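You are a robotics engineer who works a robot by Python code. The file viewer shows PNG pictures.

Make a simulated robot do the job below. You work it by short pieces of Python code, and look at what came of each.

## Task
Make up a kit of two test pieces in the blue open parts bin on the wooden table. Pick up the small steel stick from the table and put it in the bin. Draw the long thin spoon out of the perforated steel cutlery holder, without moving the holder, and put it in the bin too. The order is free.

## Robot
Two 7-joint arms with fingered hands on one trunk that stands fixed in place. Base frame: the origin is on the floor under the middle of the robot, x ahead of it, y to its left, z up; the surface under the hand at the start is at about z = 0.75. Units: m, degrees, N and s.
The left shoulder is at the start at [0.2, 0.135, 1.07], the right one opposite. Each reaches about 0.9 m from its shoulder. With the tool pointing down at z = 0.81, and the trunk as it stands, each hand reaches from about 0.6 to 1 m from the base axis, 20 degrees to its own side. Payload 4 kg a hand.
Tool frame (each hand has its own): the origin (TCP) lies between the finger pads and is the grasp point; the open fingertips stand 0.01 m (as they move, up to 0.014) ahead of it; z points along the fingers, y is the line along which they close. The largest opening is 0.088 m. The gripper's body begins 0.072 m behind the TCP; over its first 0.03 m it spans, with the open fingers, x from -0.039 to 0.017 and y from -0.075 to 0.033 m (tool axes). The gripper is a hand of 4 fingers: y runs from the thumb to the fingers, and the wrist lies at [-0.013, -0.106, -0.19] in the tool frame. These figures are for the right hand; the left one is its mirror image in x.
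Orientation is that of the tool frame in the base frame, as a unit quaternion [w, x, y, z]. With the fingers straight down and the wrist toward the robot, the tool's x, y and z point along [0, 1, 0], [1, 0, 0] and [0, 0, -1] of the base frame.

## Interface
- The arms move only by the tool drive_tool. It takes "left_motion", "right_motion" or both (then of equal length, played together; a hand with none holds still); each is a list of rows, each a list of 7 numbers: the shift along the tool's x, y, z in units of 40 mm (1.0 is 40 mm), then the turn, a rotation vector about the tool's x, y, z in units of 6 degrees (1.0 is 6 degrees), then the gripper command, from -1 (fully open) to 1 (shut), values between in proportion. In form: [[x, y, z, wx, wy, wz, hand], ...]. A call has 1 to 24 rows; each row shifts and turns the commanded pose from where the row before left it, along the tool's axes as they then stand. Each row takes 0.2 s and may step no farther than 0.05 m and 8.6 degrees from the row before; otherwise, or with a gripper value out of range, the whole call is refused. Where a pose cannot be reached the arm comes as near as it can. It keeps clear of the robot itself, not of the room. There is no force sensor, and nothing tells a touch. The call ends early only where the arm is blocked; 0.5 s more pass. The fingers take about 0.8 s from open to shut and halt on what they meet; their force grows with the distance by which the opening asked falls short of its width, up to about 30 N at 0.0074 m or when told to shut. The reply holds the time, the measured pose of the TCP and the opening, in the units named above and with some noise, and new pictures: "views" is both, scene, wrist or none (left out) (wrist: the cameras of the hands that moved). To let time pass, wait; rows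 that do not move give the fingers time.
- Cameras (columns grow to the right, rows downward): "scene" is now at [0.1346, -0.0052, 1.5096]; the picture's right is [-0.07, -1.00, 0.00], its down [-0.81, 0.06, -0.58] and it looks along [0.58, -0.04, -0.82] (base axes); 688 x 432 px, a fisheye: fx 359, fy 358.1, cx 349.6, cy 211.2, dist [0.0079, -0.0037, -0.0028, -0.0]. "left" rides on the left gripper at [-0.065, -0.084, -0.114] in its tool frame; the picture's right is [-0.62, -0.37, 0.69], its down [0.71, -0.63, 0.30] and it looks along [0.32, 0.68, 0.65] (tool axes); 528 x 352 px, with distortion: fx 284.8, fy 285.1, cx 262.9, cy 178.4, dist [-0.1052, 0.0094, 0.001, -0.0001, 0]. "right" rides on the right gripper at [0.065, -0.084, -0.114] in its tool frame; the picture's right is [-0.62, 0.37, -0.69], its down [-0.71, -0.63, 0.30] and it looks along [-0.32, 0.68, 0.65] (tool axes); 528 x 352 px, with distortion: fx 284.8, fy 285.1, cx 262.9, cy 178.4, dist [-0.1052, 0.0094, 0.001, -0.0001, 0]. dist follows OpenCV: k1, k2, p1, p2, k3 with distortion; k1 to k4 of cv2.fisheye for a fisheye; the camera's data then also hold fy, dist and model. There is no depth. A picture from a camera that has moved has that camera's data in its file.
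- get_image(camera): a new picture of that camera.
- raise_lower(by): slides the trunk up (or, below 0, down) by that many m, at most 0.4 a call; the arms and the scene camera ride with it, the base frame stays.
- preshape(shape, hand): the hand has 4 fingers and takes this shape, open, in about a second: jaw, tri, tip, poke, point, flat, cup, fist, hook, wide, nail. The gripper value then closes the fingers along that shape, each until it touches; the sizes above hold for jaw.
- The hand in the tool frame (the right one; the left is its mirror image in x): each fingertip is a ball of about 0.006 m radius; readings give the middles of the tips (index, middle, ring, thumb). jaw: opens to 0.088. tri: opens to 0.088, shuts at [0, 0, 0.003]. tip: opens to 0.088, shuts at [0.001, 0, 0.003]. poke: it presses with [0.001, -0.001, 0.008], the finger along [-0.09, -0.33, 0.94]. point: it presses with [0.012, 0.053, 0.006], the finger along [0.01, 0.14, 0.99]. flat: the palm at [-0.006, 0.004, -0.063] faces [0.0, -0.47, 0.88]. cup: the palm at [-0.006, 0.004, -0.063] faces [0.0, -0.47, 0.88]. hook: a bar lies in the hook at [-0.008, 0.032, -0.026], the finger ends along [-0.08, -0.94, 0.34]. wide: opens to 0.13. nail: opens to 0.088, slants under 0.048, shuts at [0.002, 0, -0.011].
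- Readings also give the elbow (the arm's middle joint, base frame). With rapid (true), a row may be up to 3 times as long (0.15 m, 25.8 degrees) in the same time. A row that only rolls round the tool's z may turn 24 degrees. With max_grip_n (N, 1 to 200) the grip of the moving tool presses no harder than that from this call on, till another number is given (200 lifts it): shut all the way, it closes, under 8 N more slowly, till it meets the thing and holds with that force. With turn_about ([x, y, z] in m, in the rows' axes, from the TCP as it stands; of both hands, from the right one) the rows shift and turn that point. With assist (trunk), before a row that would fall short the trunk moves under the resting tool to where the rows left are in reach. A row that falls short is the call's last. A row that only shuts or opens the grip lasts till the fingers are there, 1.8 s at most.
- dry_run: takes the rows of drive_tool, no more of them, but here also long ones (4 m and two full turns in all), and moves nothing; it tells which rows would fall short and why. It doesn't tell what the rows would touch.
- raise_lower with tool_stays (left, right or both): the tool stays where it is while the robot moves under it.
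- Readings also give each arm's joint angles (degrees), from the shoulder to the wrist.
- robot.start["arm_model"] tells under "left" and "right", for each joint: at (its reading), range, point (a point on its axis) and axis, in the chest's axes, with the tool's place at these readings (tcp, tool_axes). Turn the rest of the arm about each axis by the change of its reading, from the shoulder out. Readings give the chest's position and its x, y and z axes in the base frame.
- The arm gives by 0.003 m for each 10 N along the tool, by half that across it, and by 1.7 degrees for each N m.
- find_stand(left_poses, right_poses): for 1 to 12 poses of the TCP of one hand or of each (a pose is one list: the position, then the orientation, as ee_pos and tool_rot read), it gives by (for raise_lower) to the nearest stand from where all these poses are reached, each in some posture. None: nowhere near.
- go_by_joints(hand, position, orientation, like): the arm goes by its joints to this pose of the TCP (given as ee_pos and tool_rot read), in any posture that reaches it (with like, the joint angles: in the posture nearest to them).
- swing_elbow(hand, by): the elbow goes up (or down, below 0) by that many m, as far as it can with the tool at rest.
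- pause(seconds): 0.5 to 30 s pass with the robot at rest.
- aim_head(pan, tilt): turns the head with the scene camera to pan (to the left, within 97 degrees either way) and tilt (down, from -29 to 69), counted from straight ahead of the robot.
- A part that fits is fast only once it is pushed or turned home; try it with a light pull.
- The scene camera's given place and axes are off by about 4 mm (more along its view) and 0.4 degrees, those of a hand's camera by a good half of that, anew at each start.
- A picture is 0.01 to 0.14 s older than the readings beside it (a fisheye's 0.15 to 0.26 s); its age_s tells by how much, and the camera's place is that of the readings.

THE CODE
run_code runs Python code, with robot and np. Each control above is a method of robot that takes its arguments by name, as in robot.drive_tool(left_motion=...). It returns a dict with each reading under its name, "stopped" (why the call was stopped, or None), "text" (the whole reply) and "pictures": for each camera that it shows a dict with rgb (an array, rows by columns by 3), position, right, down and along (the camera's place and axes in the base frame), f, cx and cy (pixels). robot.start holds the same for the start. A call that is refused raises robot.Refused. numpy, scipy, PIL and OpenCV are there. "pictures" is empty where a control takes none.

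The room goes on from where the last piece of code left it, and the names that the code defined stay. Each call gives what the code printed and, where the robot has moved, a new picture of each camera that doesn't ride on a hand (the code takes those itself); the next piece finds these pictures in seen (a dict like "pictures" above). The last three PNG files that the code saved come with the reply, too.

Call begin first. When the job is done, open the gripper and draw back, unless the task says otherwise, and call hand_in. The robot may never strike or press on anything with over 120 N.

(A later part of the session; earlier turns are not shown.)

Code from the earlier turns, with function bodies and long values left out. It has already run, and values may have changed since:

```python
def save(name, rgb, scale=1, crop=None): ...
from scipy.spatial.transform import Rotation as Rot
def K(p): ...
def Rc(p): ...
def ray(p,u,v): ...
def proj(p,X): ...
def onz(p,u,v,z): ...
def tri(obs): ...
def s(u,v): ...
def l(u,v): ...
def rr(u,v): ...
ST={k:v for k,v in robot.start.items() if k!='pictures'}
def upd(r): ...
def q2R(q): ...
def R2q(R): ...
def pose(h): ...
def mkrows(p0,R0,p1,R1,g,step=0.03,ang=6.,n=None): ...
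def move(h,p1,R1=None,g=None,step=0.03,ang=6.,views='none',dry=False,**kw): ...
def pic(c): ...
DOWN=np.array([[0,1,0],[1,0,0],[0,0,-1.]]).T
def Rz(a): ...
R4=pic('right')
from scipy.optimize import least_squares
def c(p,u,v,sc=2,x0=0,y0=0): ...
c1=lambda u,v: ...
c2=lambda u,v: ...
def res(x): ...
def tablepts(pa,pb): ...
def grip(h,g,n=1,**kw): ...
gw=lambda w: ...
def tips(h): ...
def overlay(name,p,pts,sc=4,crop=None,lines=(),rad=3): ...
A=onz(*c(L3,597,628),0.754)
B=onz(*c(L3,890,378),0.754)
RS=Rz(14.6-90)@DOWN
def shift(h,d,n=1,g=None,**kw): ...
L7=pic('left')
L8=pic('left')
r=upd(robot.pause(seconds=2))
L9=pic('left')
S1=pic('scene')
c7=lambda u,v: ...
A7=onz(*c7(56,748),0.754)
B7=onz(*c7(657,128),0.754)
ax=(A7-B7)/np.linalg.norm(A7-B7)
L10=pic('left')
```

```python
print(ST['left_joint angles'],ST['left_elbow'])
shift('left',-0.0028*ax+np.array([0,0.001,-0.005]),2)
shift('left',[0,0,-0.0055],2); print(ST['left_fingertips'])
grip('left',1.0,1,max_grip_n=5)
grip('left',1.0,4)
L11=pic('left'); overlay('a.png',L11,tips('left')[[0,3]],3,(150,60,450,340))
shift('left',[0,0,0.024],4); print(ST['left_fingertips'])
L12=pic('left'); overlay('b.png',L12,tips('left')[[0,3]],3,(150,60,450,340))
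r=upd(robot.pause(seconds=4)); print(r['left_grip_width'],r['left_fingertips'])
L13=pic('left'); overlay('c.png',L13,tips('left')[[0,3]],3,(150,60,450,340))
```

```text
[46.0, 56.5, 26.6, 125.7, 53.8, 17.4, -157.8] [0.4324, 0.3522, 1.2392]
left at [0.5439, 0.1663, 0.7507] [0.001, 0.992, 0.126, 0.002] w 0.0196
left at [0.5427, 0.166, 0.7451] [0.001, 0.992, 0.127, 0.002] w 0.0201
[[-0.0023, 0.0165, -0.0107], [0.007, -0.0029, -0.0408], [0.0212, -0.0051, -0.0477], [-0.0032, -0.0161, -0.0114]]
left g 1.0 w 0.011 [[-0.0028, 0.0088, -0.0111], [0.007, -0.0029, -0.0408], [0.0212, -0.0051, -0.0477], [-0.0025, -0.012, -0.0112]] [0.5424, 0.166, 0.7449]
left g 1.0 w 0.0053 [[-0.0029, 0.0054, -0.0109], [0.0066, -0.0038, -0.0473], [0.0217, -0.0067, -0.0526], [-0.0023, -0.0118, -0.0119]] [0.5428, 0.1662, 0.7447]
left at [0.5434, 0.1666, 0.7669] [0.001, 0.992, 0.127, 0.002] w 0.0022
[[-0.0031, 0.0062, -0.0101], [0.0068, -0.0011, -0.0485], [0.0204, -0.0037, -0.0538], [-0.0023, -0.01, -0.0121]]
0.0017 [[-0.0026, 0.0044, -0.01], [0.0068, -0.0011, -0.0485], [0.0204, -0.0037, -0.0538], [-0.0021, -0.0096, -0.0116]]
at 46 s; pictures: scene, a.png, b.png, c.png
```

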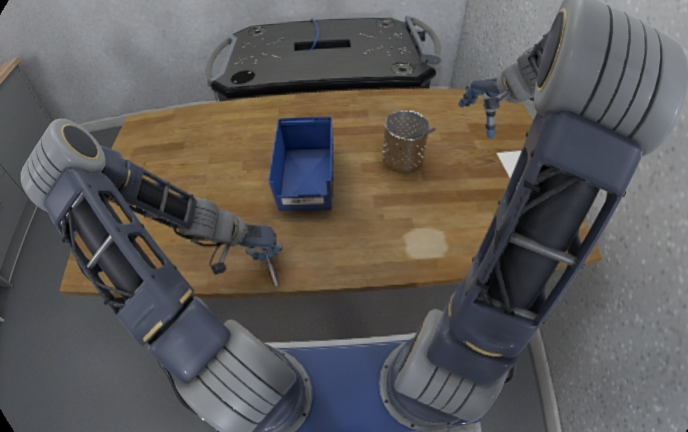

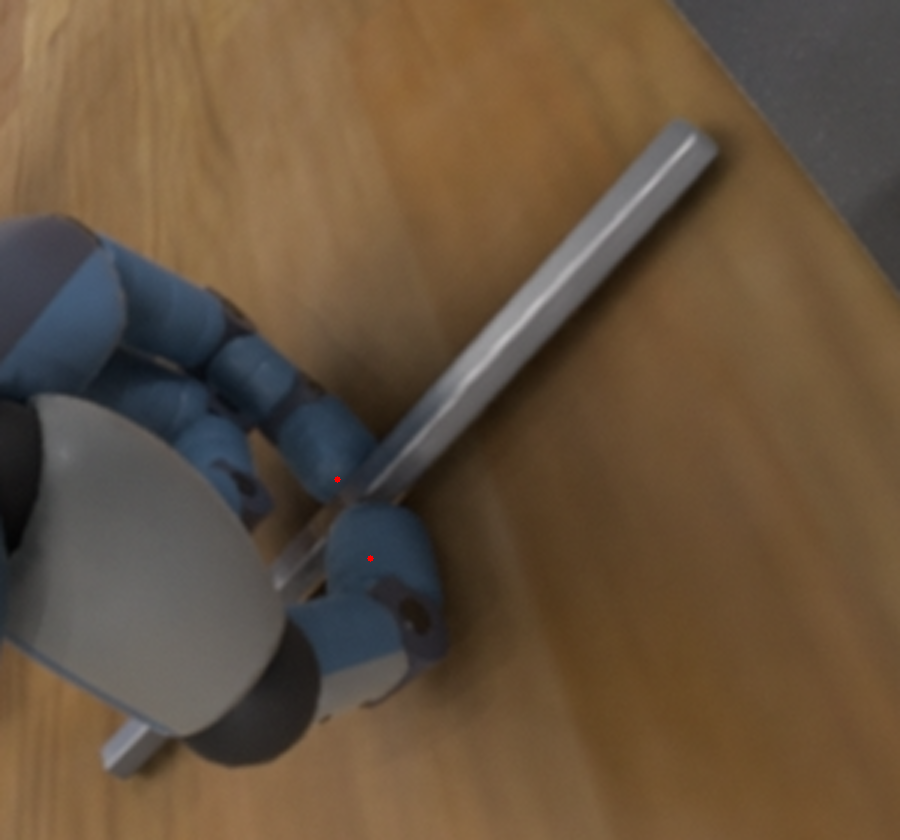

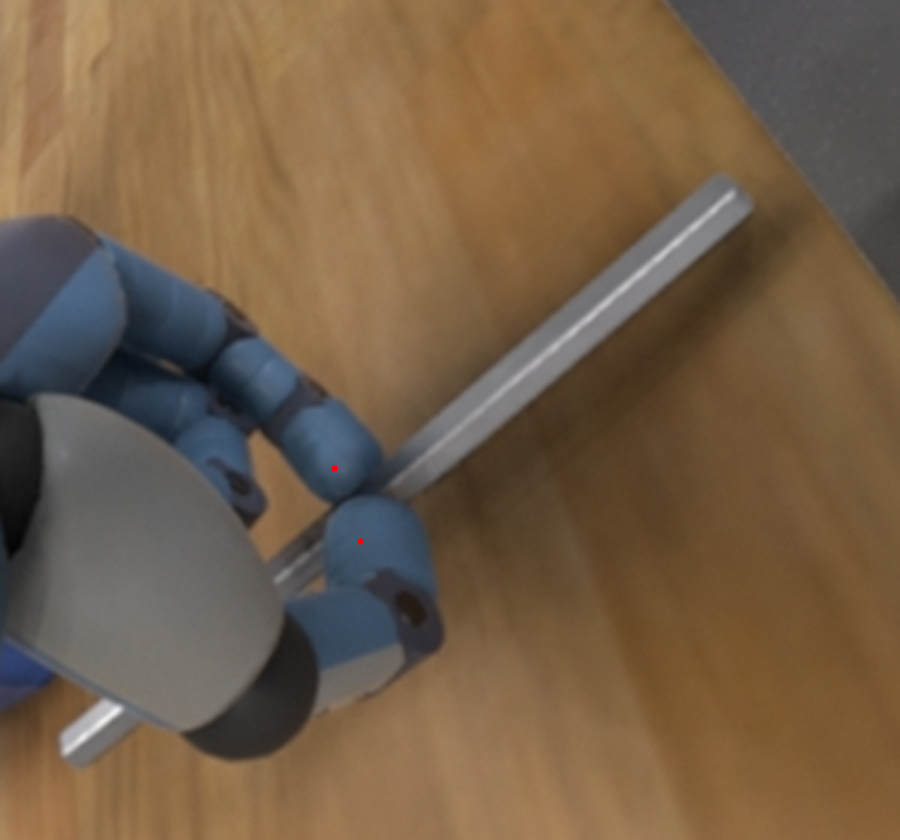

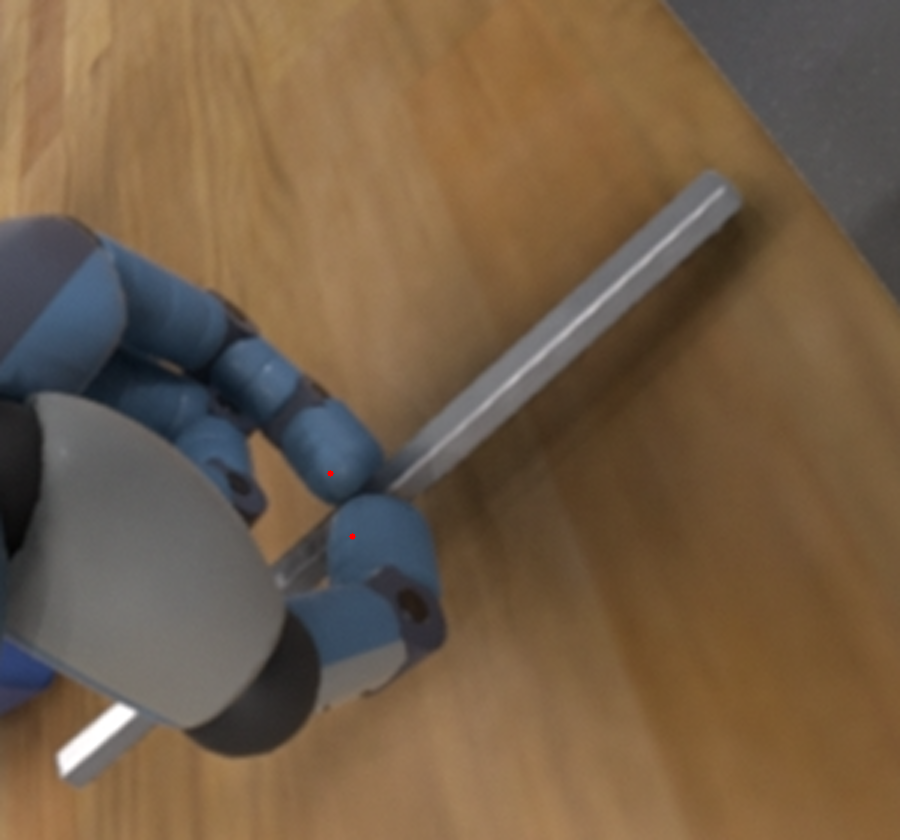

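```python
def stick_in_tool(p,e_far,e_near,h='left',Ls=0.158,mid_z=-0.004):
    P,R=pose(h)
    o,d1=ray(*e_far); _,d2=ray(*e_near)
    def res(x):
        a=o+d1*x[0]; b=o+d2*x[1]; m=R.T@((a+b)/2-P)
        return [3*(np.linalg.norm(a-b)-Ls), m[0]+0.0025, m[1]+0.0025, m[2]-mid_z]
    f=least_squares(res,[0.2,0.14]); a=o+d1*f.x[0]; b=o+d2*f.x[1]
    return R.T@(a-P),R.T@(b-P),f.fun
for p,ef,en in [(L11,(115,765),(700,133)),(L12,(70,752),(738,190)),(L13,(68,770),(727,187))]:
    print(stick_in_tool(p,c(p,*ef,3,150,60),c(p,*en,3,150,60)))
def Rx(a): return Rot.from_euler('x',a,degrees=True).as_matrix()
def Ry(a): return Rot.from_euler('y',a,degrees=True).as_matrix()
for t in (20,-20):
    Rt=Rz(-90)@DOWN@Rx(t); print(t,'wrist offset',Rt@np.array([0.013,-0.106,-0.19]))
print(ST['text'])
```

```text
(array([ 0.0766, -0.0041,  0.0145]), array([-0.079 , -0.0186, -0.0082]), array([-0.0002,  0.0013, -0.0089,  0.0071]))
(array([ 0.0748, -0.0045, -0.0187]), array([-0.0804, -0.0015,  0.0109]), array([ 0.0001, -0.0003, -0.0005,  0.0001]))
(array([ 0.0743, -0.0069, -0.0198]), array([-0.0805,  0.0017,  0.011 ]), array([ 0.0002, -0.0006, -0.0001, -0.0004]))
20 wrist offset [0.013  0.0346 0.2148]
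-20 wrist offset [0.013  0.1646 0.1423]
time_s: 46.5
left_ee_pos: [0.5435, 0.1644, 0.7679]
left_tool_rot: [0.001, 0.992, 0.126, 0.002]
left_grip_width: 0.0017
left_shape: nail
left_fingertips: [[-0.0026, 0.0044, -0.01], [0.0068, -0.0011, -0.0485], [0.0204, -0.0037, -0.0538], [-0.0021, -0.0096, -0.0116]]
left_joint angles: [49.0, 55.3, 30.0, 127.2, 46.4, 16.1, -150.5]
left_elbow: [0.4195, 0.361, 1.2533]
right_ee_pos: [0.6621, -0.3, 1.0635]
right_tool_rot: [0.003, 0.607, 0.795, -0.001]
right_grip_width: 0.0874
right_shape: jaw
right_fingertips: [[0.0055, 0.0491, 0.0029], [-0.0095, 0.0498, 0.0029], [-0.023, 0.0504, -0.0002], [-0.0008, -0.0502, 0.0015]]
right_joint angles: [31.9, 15.5, 3.0, 109.5, 45.0, 35.2, -77.6]
right_elbow: [0.3147, -0.2013, 1.4077]
trunk travel left (down, up): [-0.525, 0.245]
chest position: [0.2013, -0.0007, 1.0695]
chest axes: [[1.0, 0.0, -0.0015], [0.0, 1.0, -0.0001], [0.0015, 0.0001, 1.0]]
head pan, tilt: [-4.1, 54.7]
at 46 s; pictures: none, as the robot has not moved
```

```python
shift('left',[0.01,0,0.02],4); print(ST['left_fingertips'])
L14=pic('left'); overlay('a.png',L14,tips('left')[[0,3]],3,(150,60,450,340))
r=upd(robot.pause(seconds=3)); print(r['left_grip_width'],r['left_fingertips'])
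L15=pic('left'); overlay('b.png',L15,tips('left')[[0,3]],3,(150,60,450,340))
S1=pic('scene'); save('c.png',S1['rgb'],10,(230,200,310,300))
```

```text
left at [0.5545, 0.1666, 0.7879] [0.001, 0.992, 0.126, 0.002] w 0.0017
[[-0.0026, 0.0044, -0.01], [0.0068, -0.0011, -0.0485], [0.0204, -0.0037, -0.0538], [-0.0021, -0.0096, -0.0116]]
0.0017 [[-0.0026, 0.0044, -0.01], [0.0068, -0.0011, -0.0485], [0.0204, -0.0037, -0.0538], [-0.0021, -0.0096, -0.0116]]
at 51 s; pictures: scene, a.png, b.png, c.png
```

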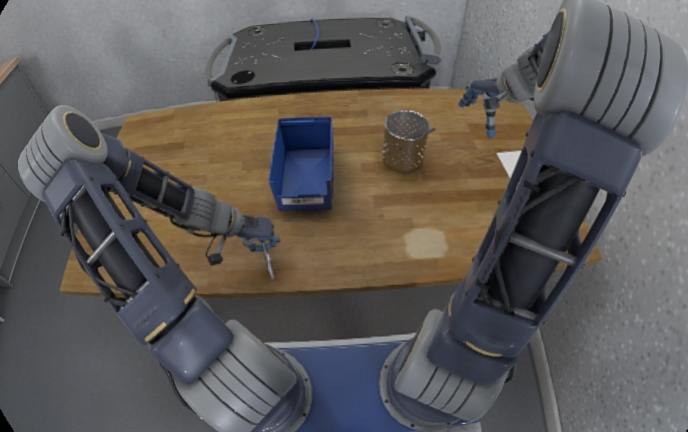

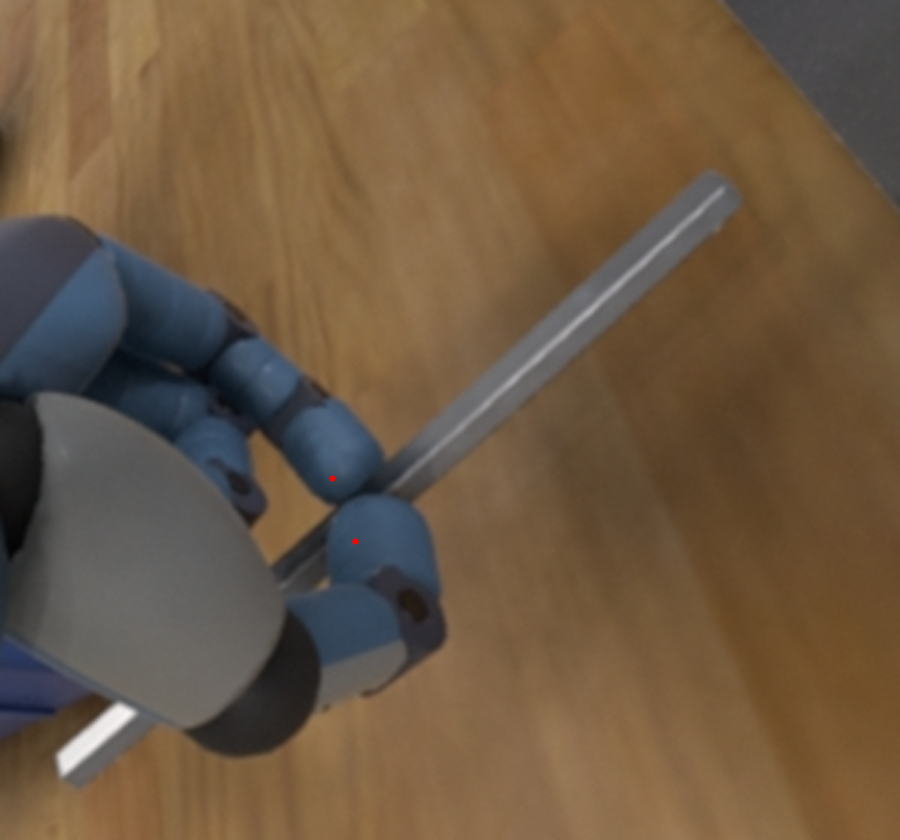

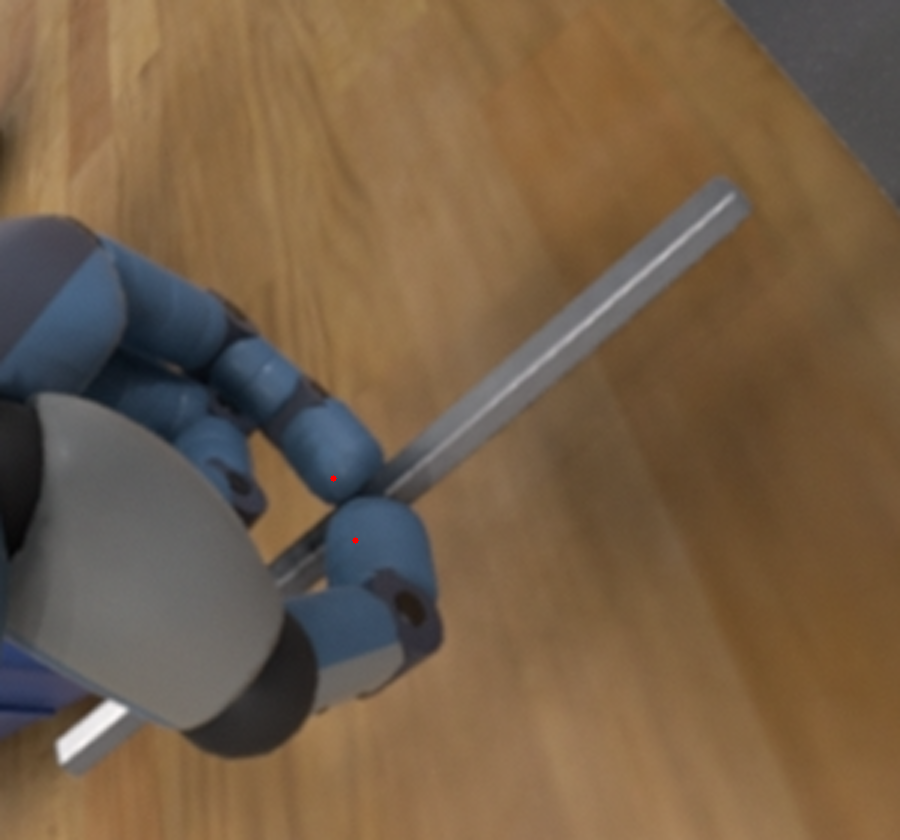

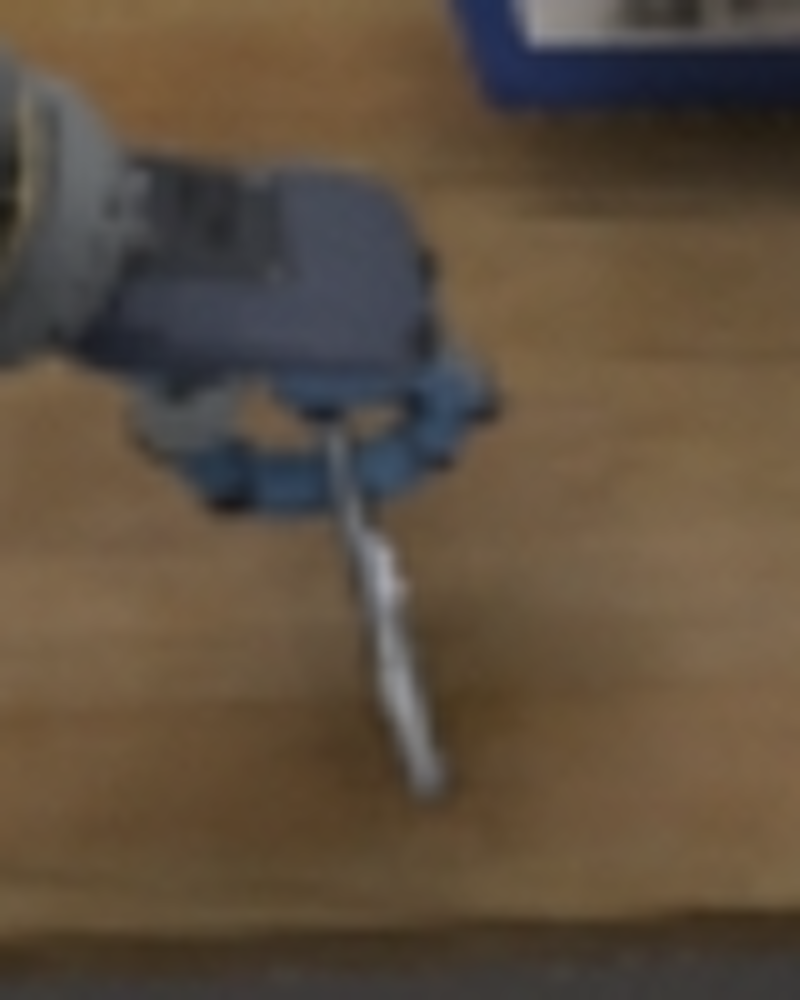

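```python
move('left',[0.57,0.15,0.925],RS,step=0.01)
RB=Rz(-92.8)@DOWN@Rx(18)
p0,R0_=pose('left')
rows=mkrows(p0,R0_,[0.79,0.08,0.925],RB,1.0,n=10)+mkrows(np.array([0.79,0.08,0.925]),RB,[0.79,0.08,0.755],RB,1.0,n=8)
print(robot.dry_run(left_motion=rows)['text'])
L16=pic('left'); overlay('a.png',L16,tips('left')[[0,3]],2)
print(ST['left_joint angles'])
```

```text
left at [0.5689 0.1489 0.9249] err [-0.0011 -0.0011 -0.0001] rot err 0.5 w 0.0017
every row is in reach
left fingertips at the last pose, as now bent (base frame): [[0.787, 0.074, 0.764], [0.797, 0.068, 0.802], [0.811, 0.068, 0.809], [0.789, 0.088, 0.77]]
[42.1, 28.1, 27.8, 126.0, 41.3, 38.3, -127.3]
at 54 s; pictures: scene, a.png
```

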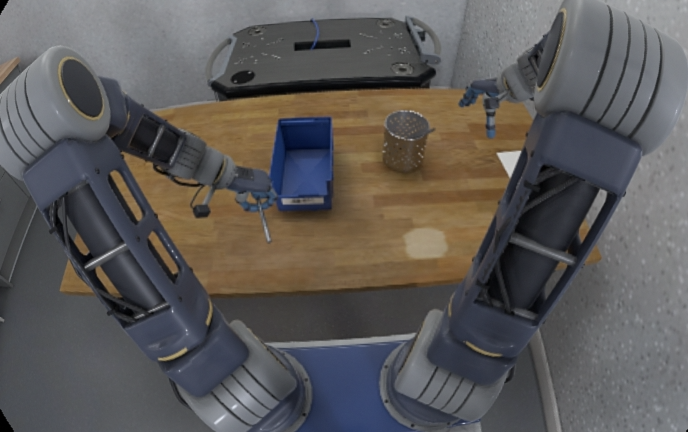

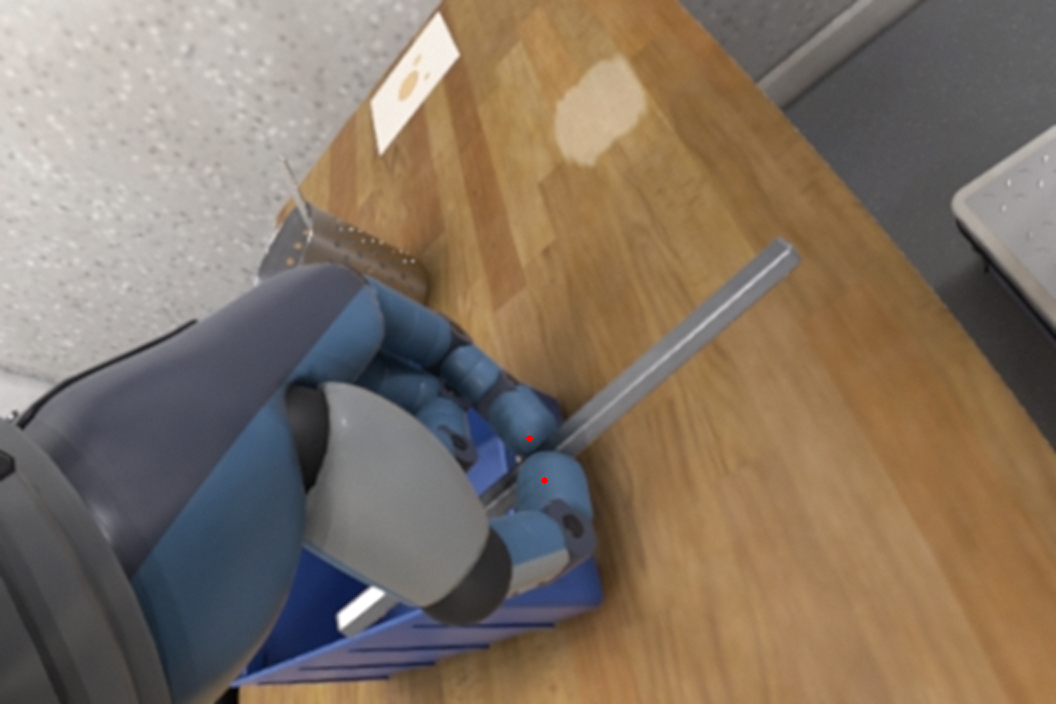

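```python
move('left',[0.79,0.075,0.925],RB,step=0.01,ang=2)
L17=pic('left'); overlay('a.png',L17,tips('left')[[0,3]],2)
S2=pic('scene'); 
BINT=np.array([[0.682,0.151,0.876],[0.908,0.140,0.876],[0.903,-0.005,0.876],[0.677,0.006,0.876]])
binlines=[(BINT[i],BINT[(i+1)%4]) for i in range(3)]
overlay('b.png',S2,tips('left')[[0,3]],6,(220,60,370,220),binlines)
print(ST['left_joint angles'],ST['left_elbow'])
```

```text
left at [0.7898 0.0766 0.9263] err [-0.0002  0.0016  0.0013] rot err 0.3 w 0.0014
[4.3, 51.9, 11.2, 67.9, 11.6, 61.0, -95.7] [0.5052, 0.1509, 1.2649]
at 59 s; pictures: scene, a.png, b.png
```

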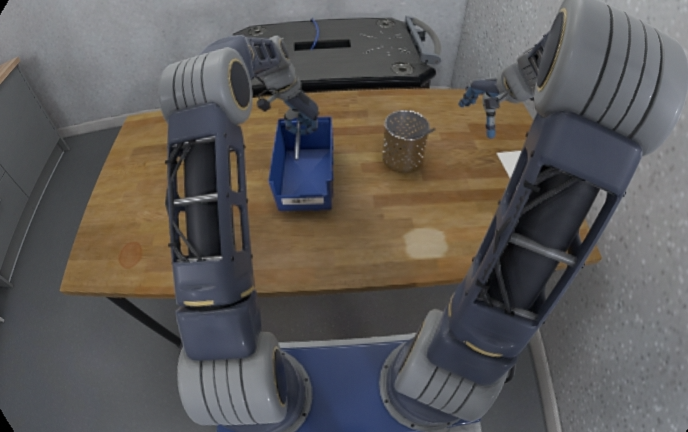

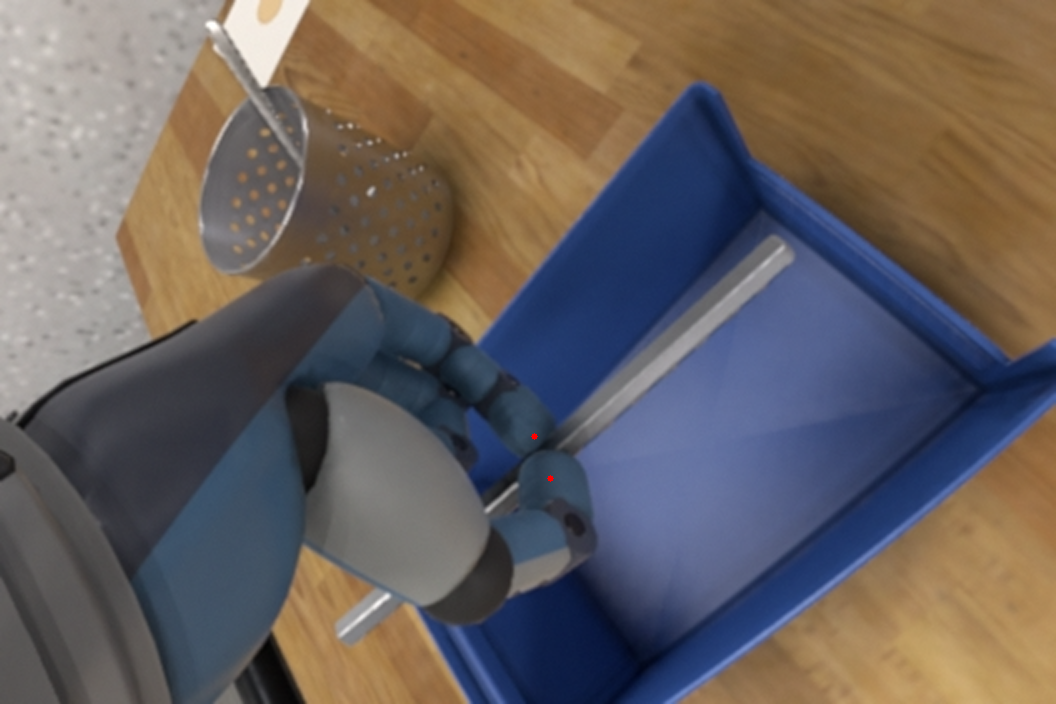

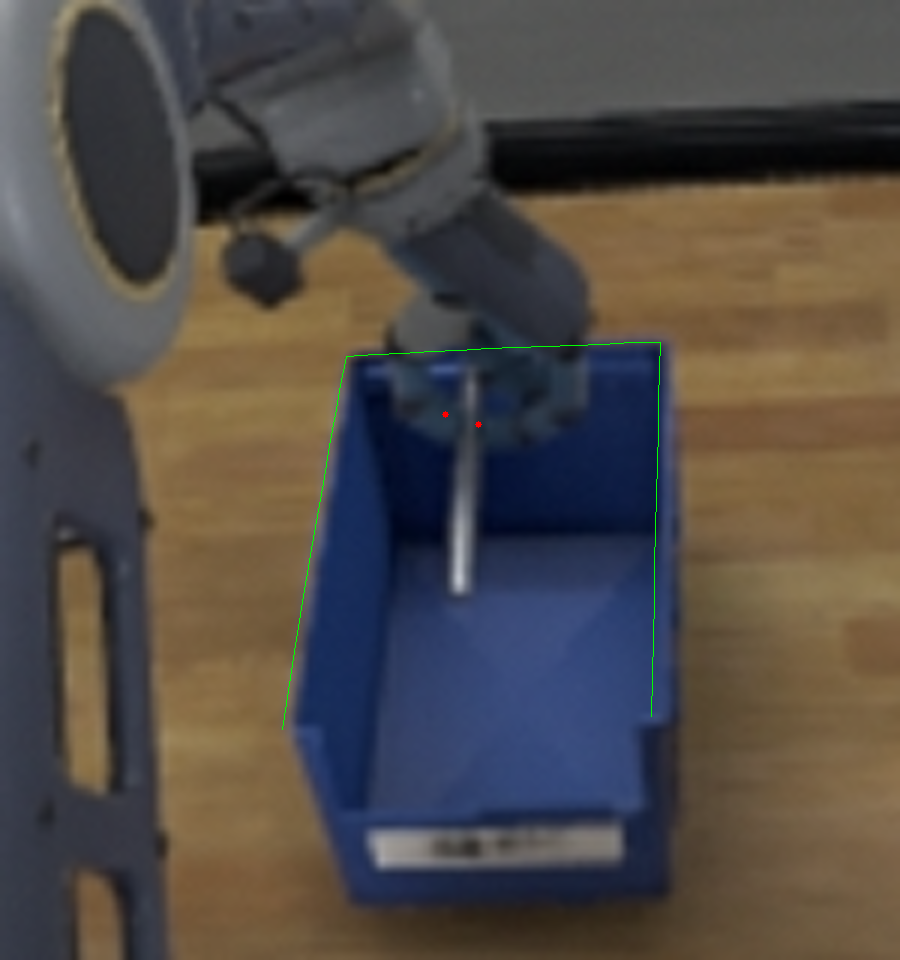

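```python
def onx(p,u,v,x):
    o,d=ray(p,u,v); return o+d*(x-o[0])/d[0]
cs=lambda u,v:c(S2,u,v,6,220,60)
ref=onx(*cs(470,430),0.788); tp=tips('left')[[0,3]].mean(0); print(ref,tp)
for nm,uv,x in [('PIP',(588,390),0.79),('MCP',(590,300),0.80),('thumb',(388,335),0.785),('thumbIP',(392,400),0.788),('flange',(345,220),0.79),('palm base',(382,243),0.80),('wrist',(262,140),0.80),('cam',(224,268),0.727),('flange R',(490,150),0.80),('DIP low',(550,440),0.788)]:
    print(nm,onx(*cs(*uv),x)-ref+tp-pose('left')[0])
for nm,uv,z in [('FR floor',(763,212),0.755),('FL floor',(977,391),0.755),('BL floor',(641,664),0.755),('FR top',(703,84),0.876),('left rim in',(1056,345),0.876),('left rim',(700,690),0.876),('left rim',(900,520),0.876),('right rim',(480,345),0.876),('right rim',(600,195),0.876)]:
    print(nm,onz(*c(L17,*uv),z))
print('near end',tri([c(L17,785,247),cs(460,593)]))
print('far end',tri([c(L17,343,633),cs(480,275)]))
```

```text
[0.788  0.073  0.9306] [0.7874 0.0758 0.9374]
PIP [-0.0004 -0.0494  0.0266]
MCP [ 0.0096 -0.0526  0.0646]
thumb [-0.0054  0.0253  0.066 ]
thumbIP [-0.0024  0.0285  0.03  ]
flange [-0.0004  0.0351  0.1189]
palm base [0.0096 0.0243 0.0995]
wrist [0.0096 0.0622 0.1516]
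cam [-0.0634  0.0683  0.1485]
flange R [ 0.0096 -0.0204  0.1387]
DIP low [-0.0024 -0.0324  0.0028]
FR floor [0.686 0.011 0.755]
FL floor [0.6918 0.1428 0.755 ]
BL floor [0.9102 0.1323 0.755 ]
FR top [0.6786 0.0081 0.876 ]
left rim in [0.6843 0.1408 0.876 ]
left rim [0.8266 0.1459 0.876 ]
left rim [0.7451 0.1452 0.876 ]
right rim [0.8069 0.0002 0.876 ]
right rim [0.7306 0.0024 0.876 ]
near end (array([0.7118, 0.0781, 0.9139]), [0.0015, 0.0015])
far end (array([0.8703, 0.0696, 0.9466]), [0.0003, 0.0003])
at 59 s; pictures: none, as the robot has not moved
```

```python
RB2=Ry(9)@Rz(-91.5)@DOWN@Rx(20)
print(move('left',[0.79,0.072,0.76],RB2,dry=True))
move('left',[0.79,0.072,0.91],RB2,step=0.008,ang=2)
move('left',[0.79,0.072,0.81],RB2,step=0.008,ang=2)
L18=pic('left'); overlay('a.png',L18,tips('left')[[0,3]],2)
S3=pic('scene'); overlay('b.png',S3,tips('left')[[0,3]],6,(220,60,370,220),binlines)
print(ST['left_joint angles'],ST['left_elbow'])
```

```text
every row is in reach
left fingertips at the last pose, as now bent (base frame): [[0.788, 0.064, 0.768], [0.804, 0.057, 0.804], [0.818, 0.057, 0.808], [0.79, 0.078, 0.774]]
left at [0.789  0.0716 0.9107] err [-0.001  -0.0004  0.0007] rot err 0.1 w 0.0014
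left at [0.7914 0.0714 0.8088] err [ 0.0014 -0.0006 -0.0012] rot err 0.2 w 0.0014
[1.6, 69.0, 9.6, 54.9, 9.3, 65.1, -92.3] [0.5508, 0.1399, 1.1664]
at 64 s; pictures: scene, a.png, b.png
```

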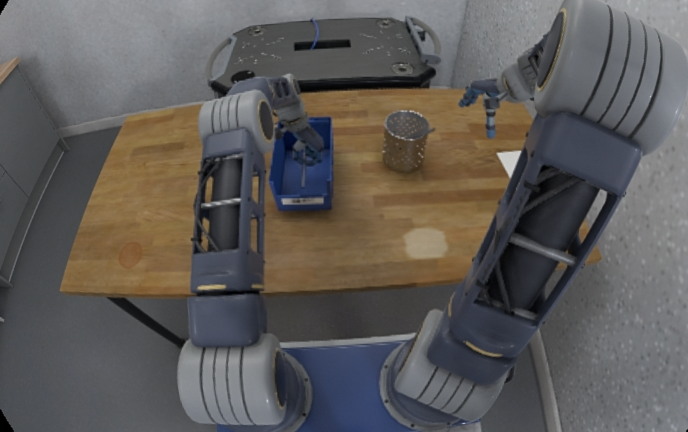

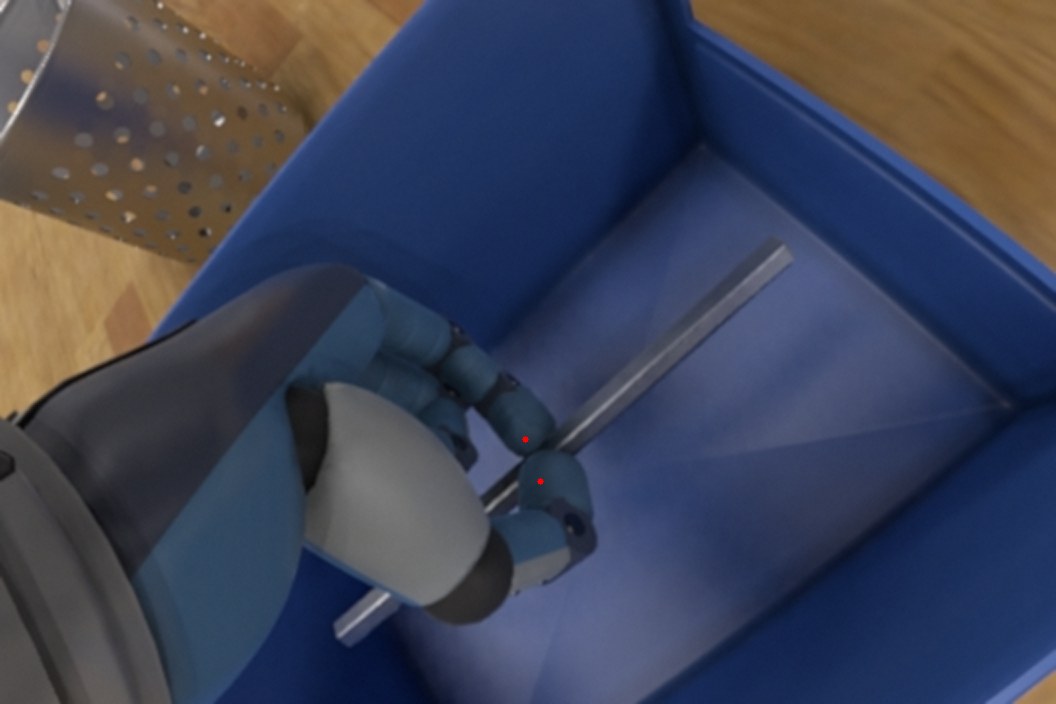

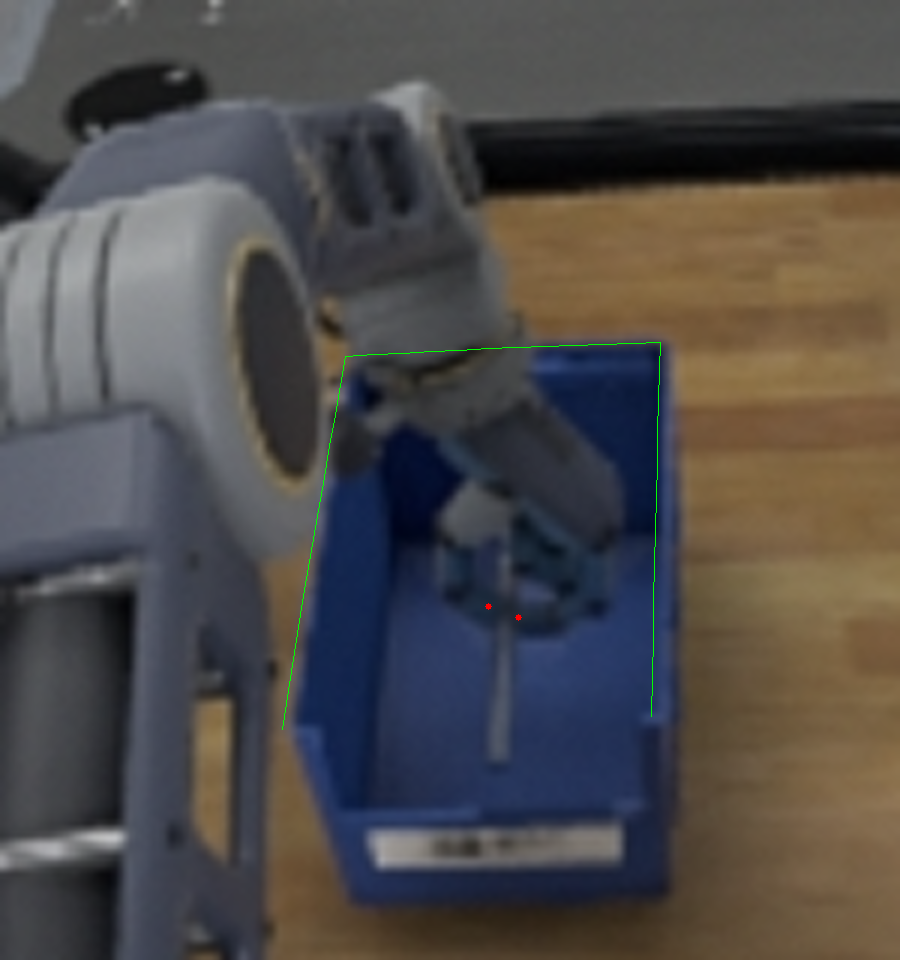

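```python
print(tri([c(L17,763,212),c(L18,703,143)]),tri([c(L17,977,391),c(L18,1015,408)]))
cs3=lambda u,v:c(S3,u,v,6,220,60)
print('near end',tri([c(L18,783,248),cs3(499,765)]))
shift('left',[0,0,-0.042],7)
L19=pic('left'); overlay('a.png',L19,tips('left')[[0,3]],2)
S4=pic('scene'); overlay('b.png',S4,tips('left')[[0,3]],6,(220,60,370,220),binlines)
print(tips('left'))
```

```text
(array([0.6872, 0.015 , 0.7653]), [0.0003, 0.0003]) (array([0.6929, 0.1417, 0.7658]), [0.0004, 0.0004])
near end (array([0.7111, 0.0732, 0.8095]), [0.0012, 0.0012])
left at [0.7911, 0.0737, 0.7653] [-0.171, 0.982, -0.026, -0.075] w 0.0014
[[0.7896 0.0662 0.7735]
 [0.8046 0.0581 0.8097]
 [0.819  0.0584 0.8134]
 [0.7914 0.0788 0.7796]]
at 65 s; pictures: scene, a.png, b.png
```

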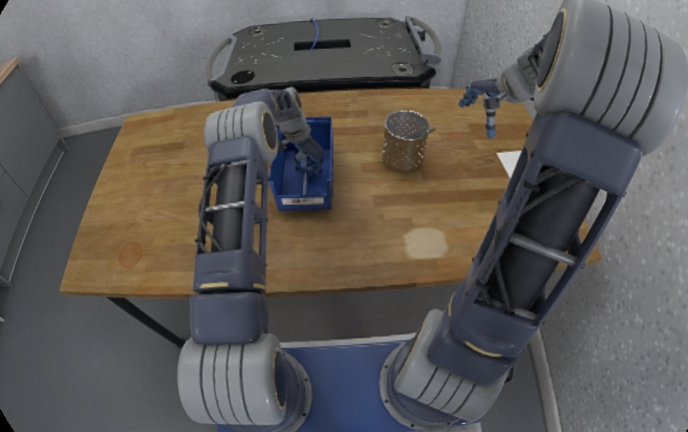

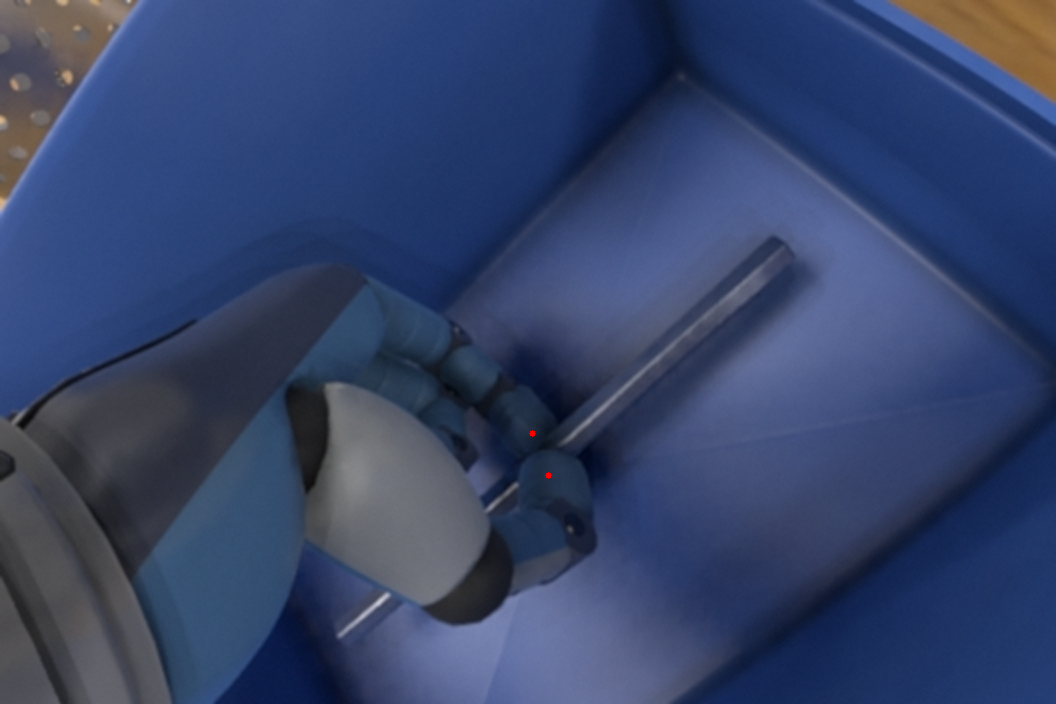

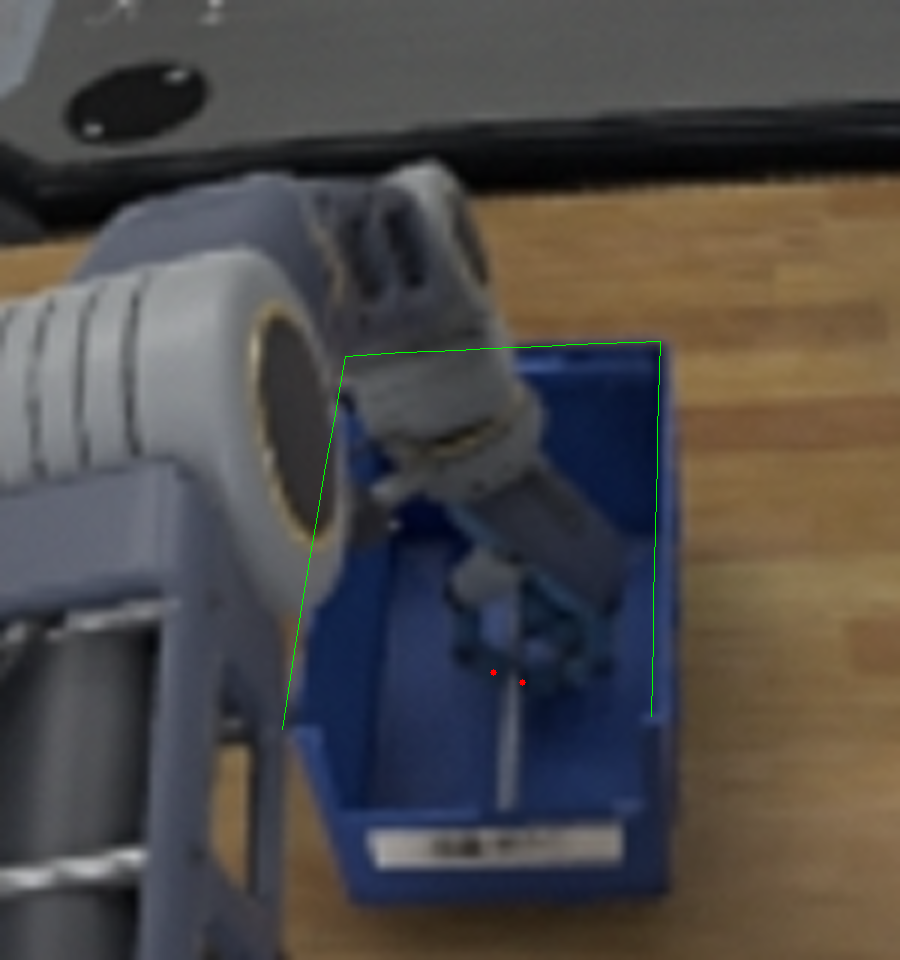

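```python
print(tri([c(L17,763,212),c(L18,703,143),c(L19,682,74)]))
shift('left',[0,0,-0.003],2); print(ST['left_fingertips'])
L20=pic('left'); overlay('a.png',L20,tips('left')[[0,3]],2)
grip('left',gw(0.018),4)
L21=pic('left'); overlay('b.png',L21,tips('left')[[0,3]],2)
```

```text
(array([0.685 , 0.0113, 0.7553]), [0.001, 0.0015, 0.0012])
left at [0.7918, 0.0724, 0.7646] [-0.171, 0.982, -0.026, -0.074] w 0.0014
[[-0.0026, 0.0044, -0.01], [0.0068, -0.0011, -0.0485], [0.0204, -0.0037, -0.0538], [-0.0021, -0.0096, -0.0116]]
left g 0.591 w 0.0184 [[-0.0014, 0.0147, -0.0108], [0.008, -0.0036, -0.0395], [0.0212, -0.0057, -0.0471], [-0.0025, -0.0156, -0.0108]] [0.7917, 0.0723, 0.7646]
at 68 s; pictures: scene, a.png, b.png
```

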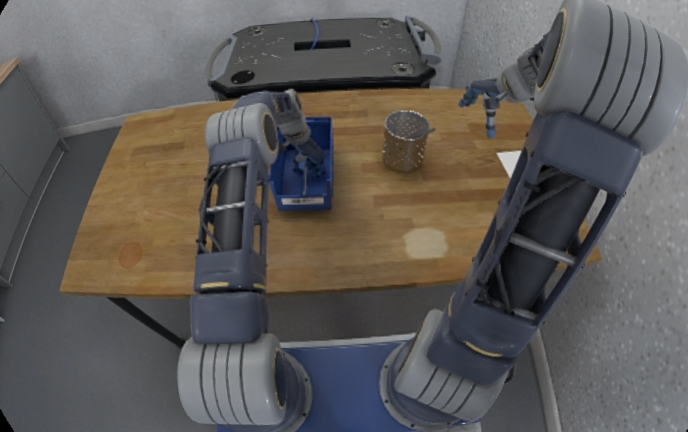

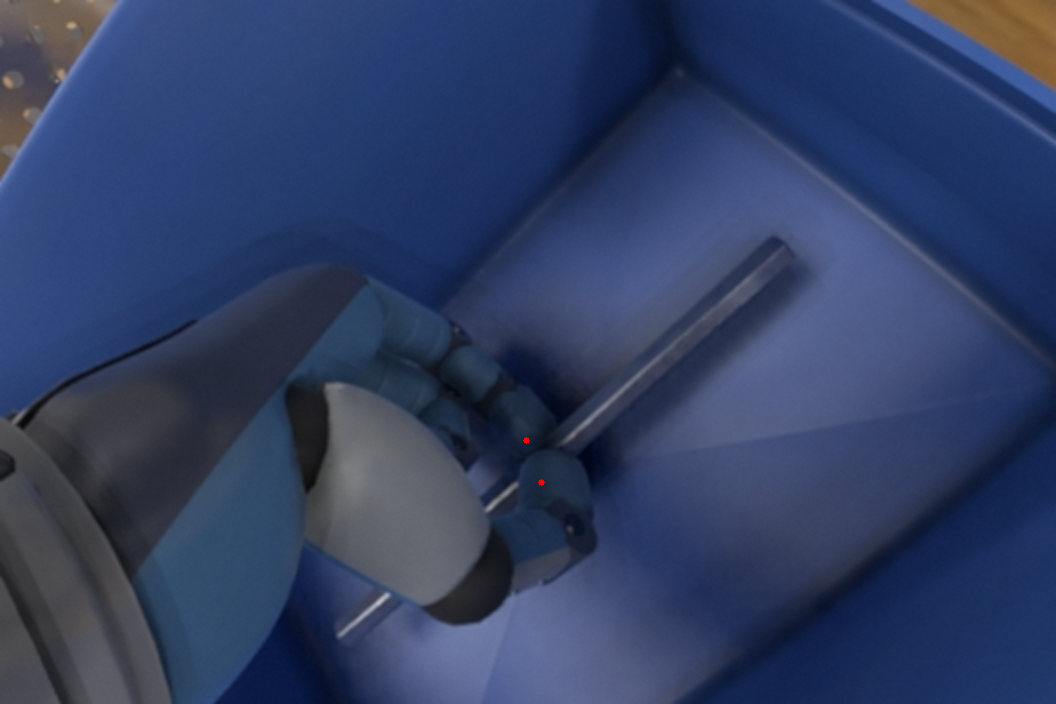

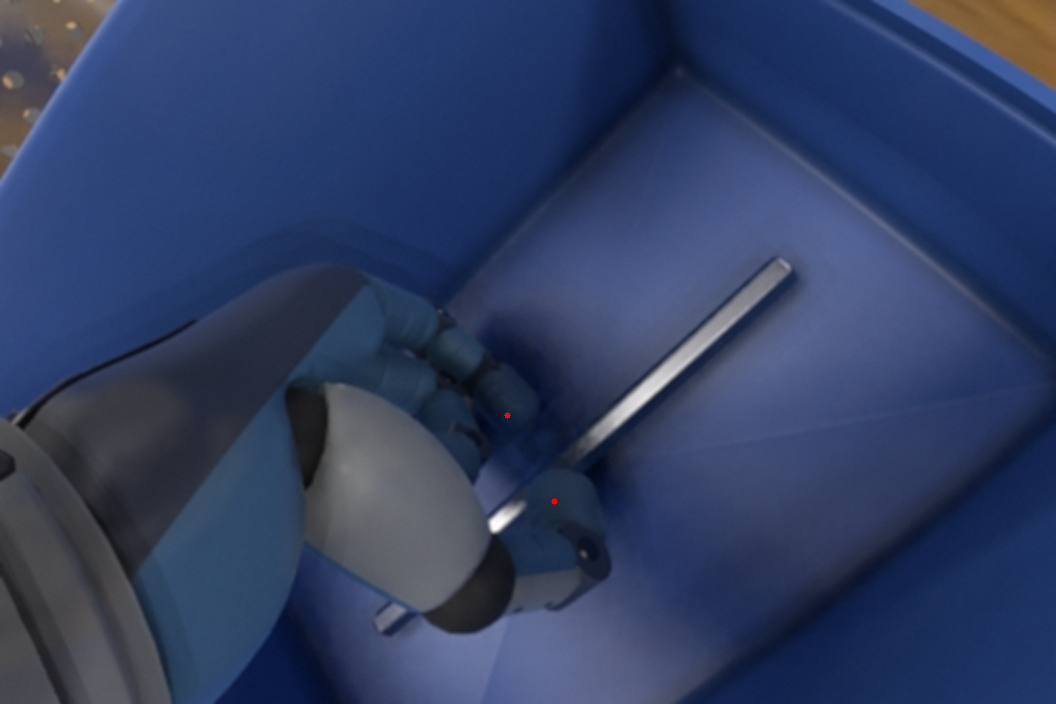

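```python
shift('left',[0,0,0.03],4)
shift('left',[0,0,0.16],8)
RL=Rz(-65)@DOWN@Rx(5)
print(move('left',[0.70,0.02,0.96],RL,dry=True))
move('left',[0.70,0.02,0.96],RL)
L22=pic('left'); overlay('a.png',L22,[[0.7843,-0.2591,0.9234]],2)
```

```text
left at [0.7899, 0.0737, 0.7936] [-0.171, 0.982, -0.026, -0.074] w 0.0184
left at [0.7935, 0.0708, 0.9543] [-0.171, 0.982, -0.026, -0.074] w 0.0184
every row is in reach
left fingertips at the last pose, as now bent (base frame): [[0.703, 0.006, 0.968], [0.705, 0.024, 1.0], [0.716, 0.031, 1.007], [0.69, 0.034, 0.972]]
left at [0.6989 0.0193 0.9599] err [-0.0011 -0.0007 -0.0001] rot err 0.7 w 0.0184
at 72 s; pictures: scene, a.png
```

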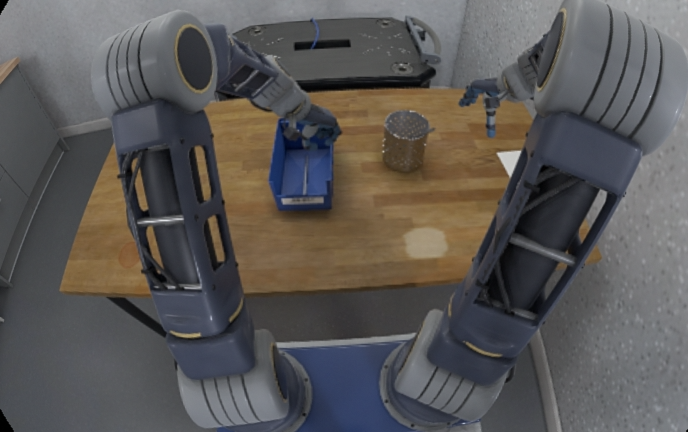

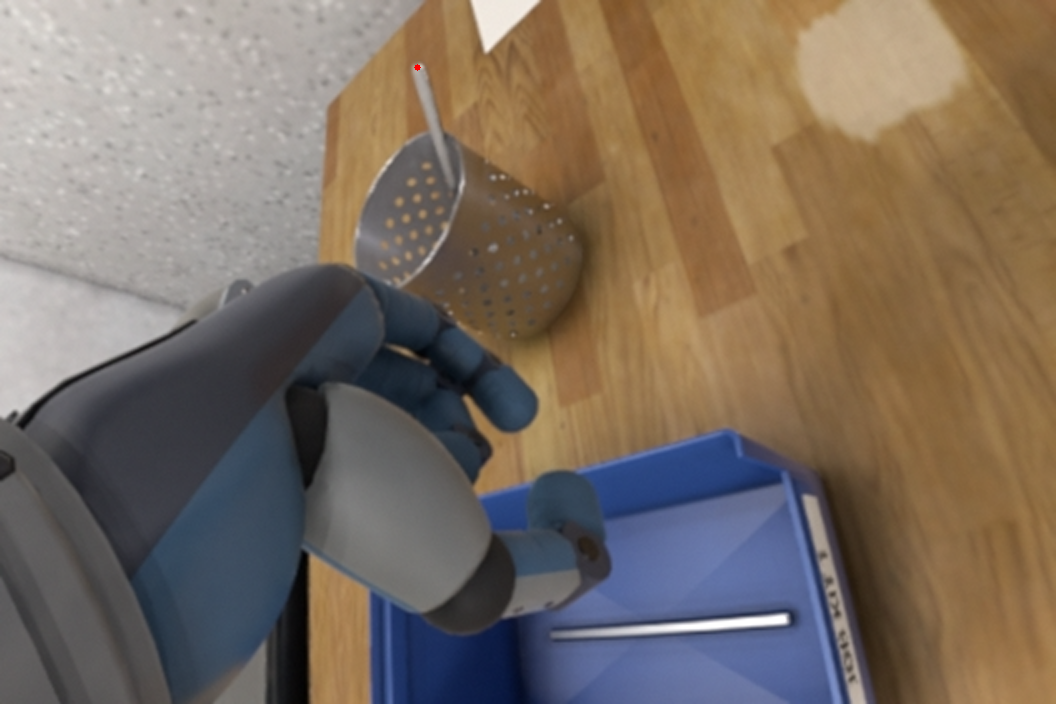

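```python
def plane(o1,o2):
    o,d1=ray(*o1); _,d2=ray(*o2); nn=np.cross(d1,d2); return o,nn/np.linalg.norm(nn)
pl=[plane(c2(700,925),c2(560,700)),plane(c(L22,420,68),c(L22,451,188)),plane(c(L17,214,28),c(L17,299,160)),plane(c(L16,284,160),c(L16,309,225))]
N=np.array([p[1] for p in pl]); u,sv,vt=np.linalg.svd(N); a_=vt[-1]*np.sign(-vt[-1][2]); print(a_,sv,np.degrees(np.arctan2(a_[1],a_[0])),np.degrees(np.arccos(-a_[2])))
print(tri([c1(632,686),c2(702,932),c(R4,286,479),c(L22,420,66),c(L17,212,25)]))
E=np.array([0.7843,-0.2591,0.9234])
az=38.5; inc=35.0
a=np.array([np.sin(np.radians(inc))*np.cos(np.radians(az)),np.sin(np.radians(inc))*np.sin(np.radians(az)),-np.cos(np.radians(inc))])
x0=np.array([-np.sin(np.radians(az)),np.cos(np.radians(az)),0]); n=np.cross(a,x0)
RG=np.array([x0,n,a]).T; print(RG,np.linalg.det(RG))
G=E+0.019*a
p0,R0_=pose('right')
rows=mkrows(p0,R0_,G-0.07*a,RG,-1,n=8)+mkrows(G-0.07*a,RG,G,RG,-1,n=3)+mkrows(G,RG,G-0.19*a,RG,-1,n=6)
print(robot.dry_run(right_motion=rows)['text'])
save('a.png',L22['rgb'],8,(170,15,260,125))
save('b.png',L17['rgb'],8,(85,0,175,110))
```

```text
[ 0.4664  0.538  -0.7021] [1.9401 0.4854 0.0146] 49.07592484596657 45.40102470633556
(array([ 0.7851, -0.2595,  0.9215]), [0.001, 0.0015, 0.0009, 0.002, 0.0017])
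[[-0.6225  0.6411  0.4489]
 [ 0.7826  0.5099  0.3571]
 [ 0.      0.5736 -0.8192]] 0.9999999999999999
every row is in reach
right fingertips at the last pose, as now bent (base frame): [[0.737, -0.29, 1.087], [0.747, -0.3, 1.087], [0.754, -0.312, 1.089], [0.676, -0.345, 1.031]]
at 72 s; pictures: scene, a.png, b.png
```

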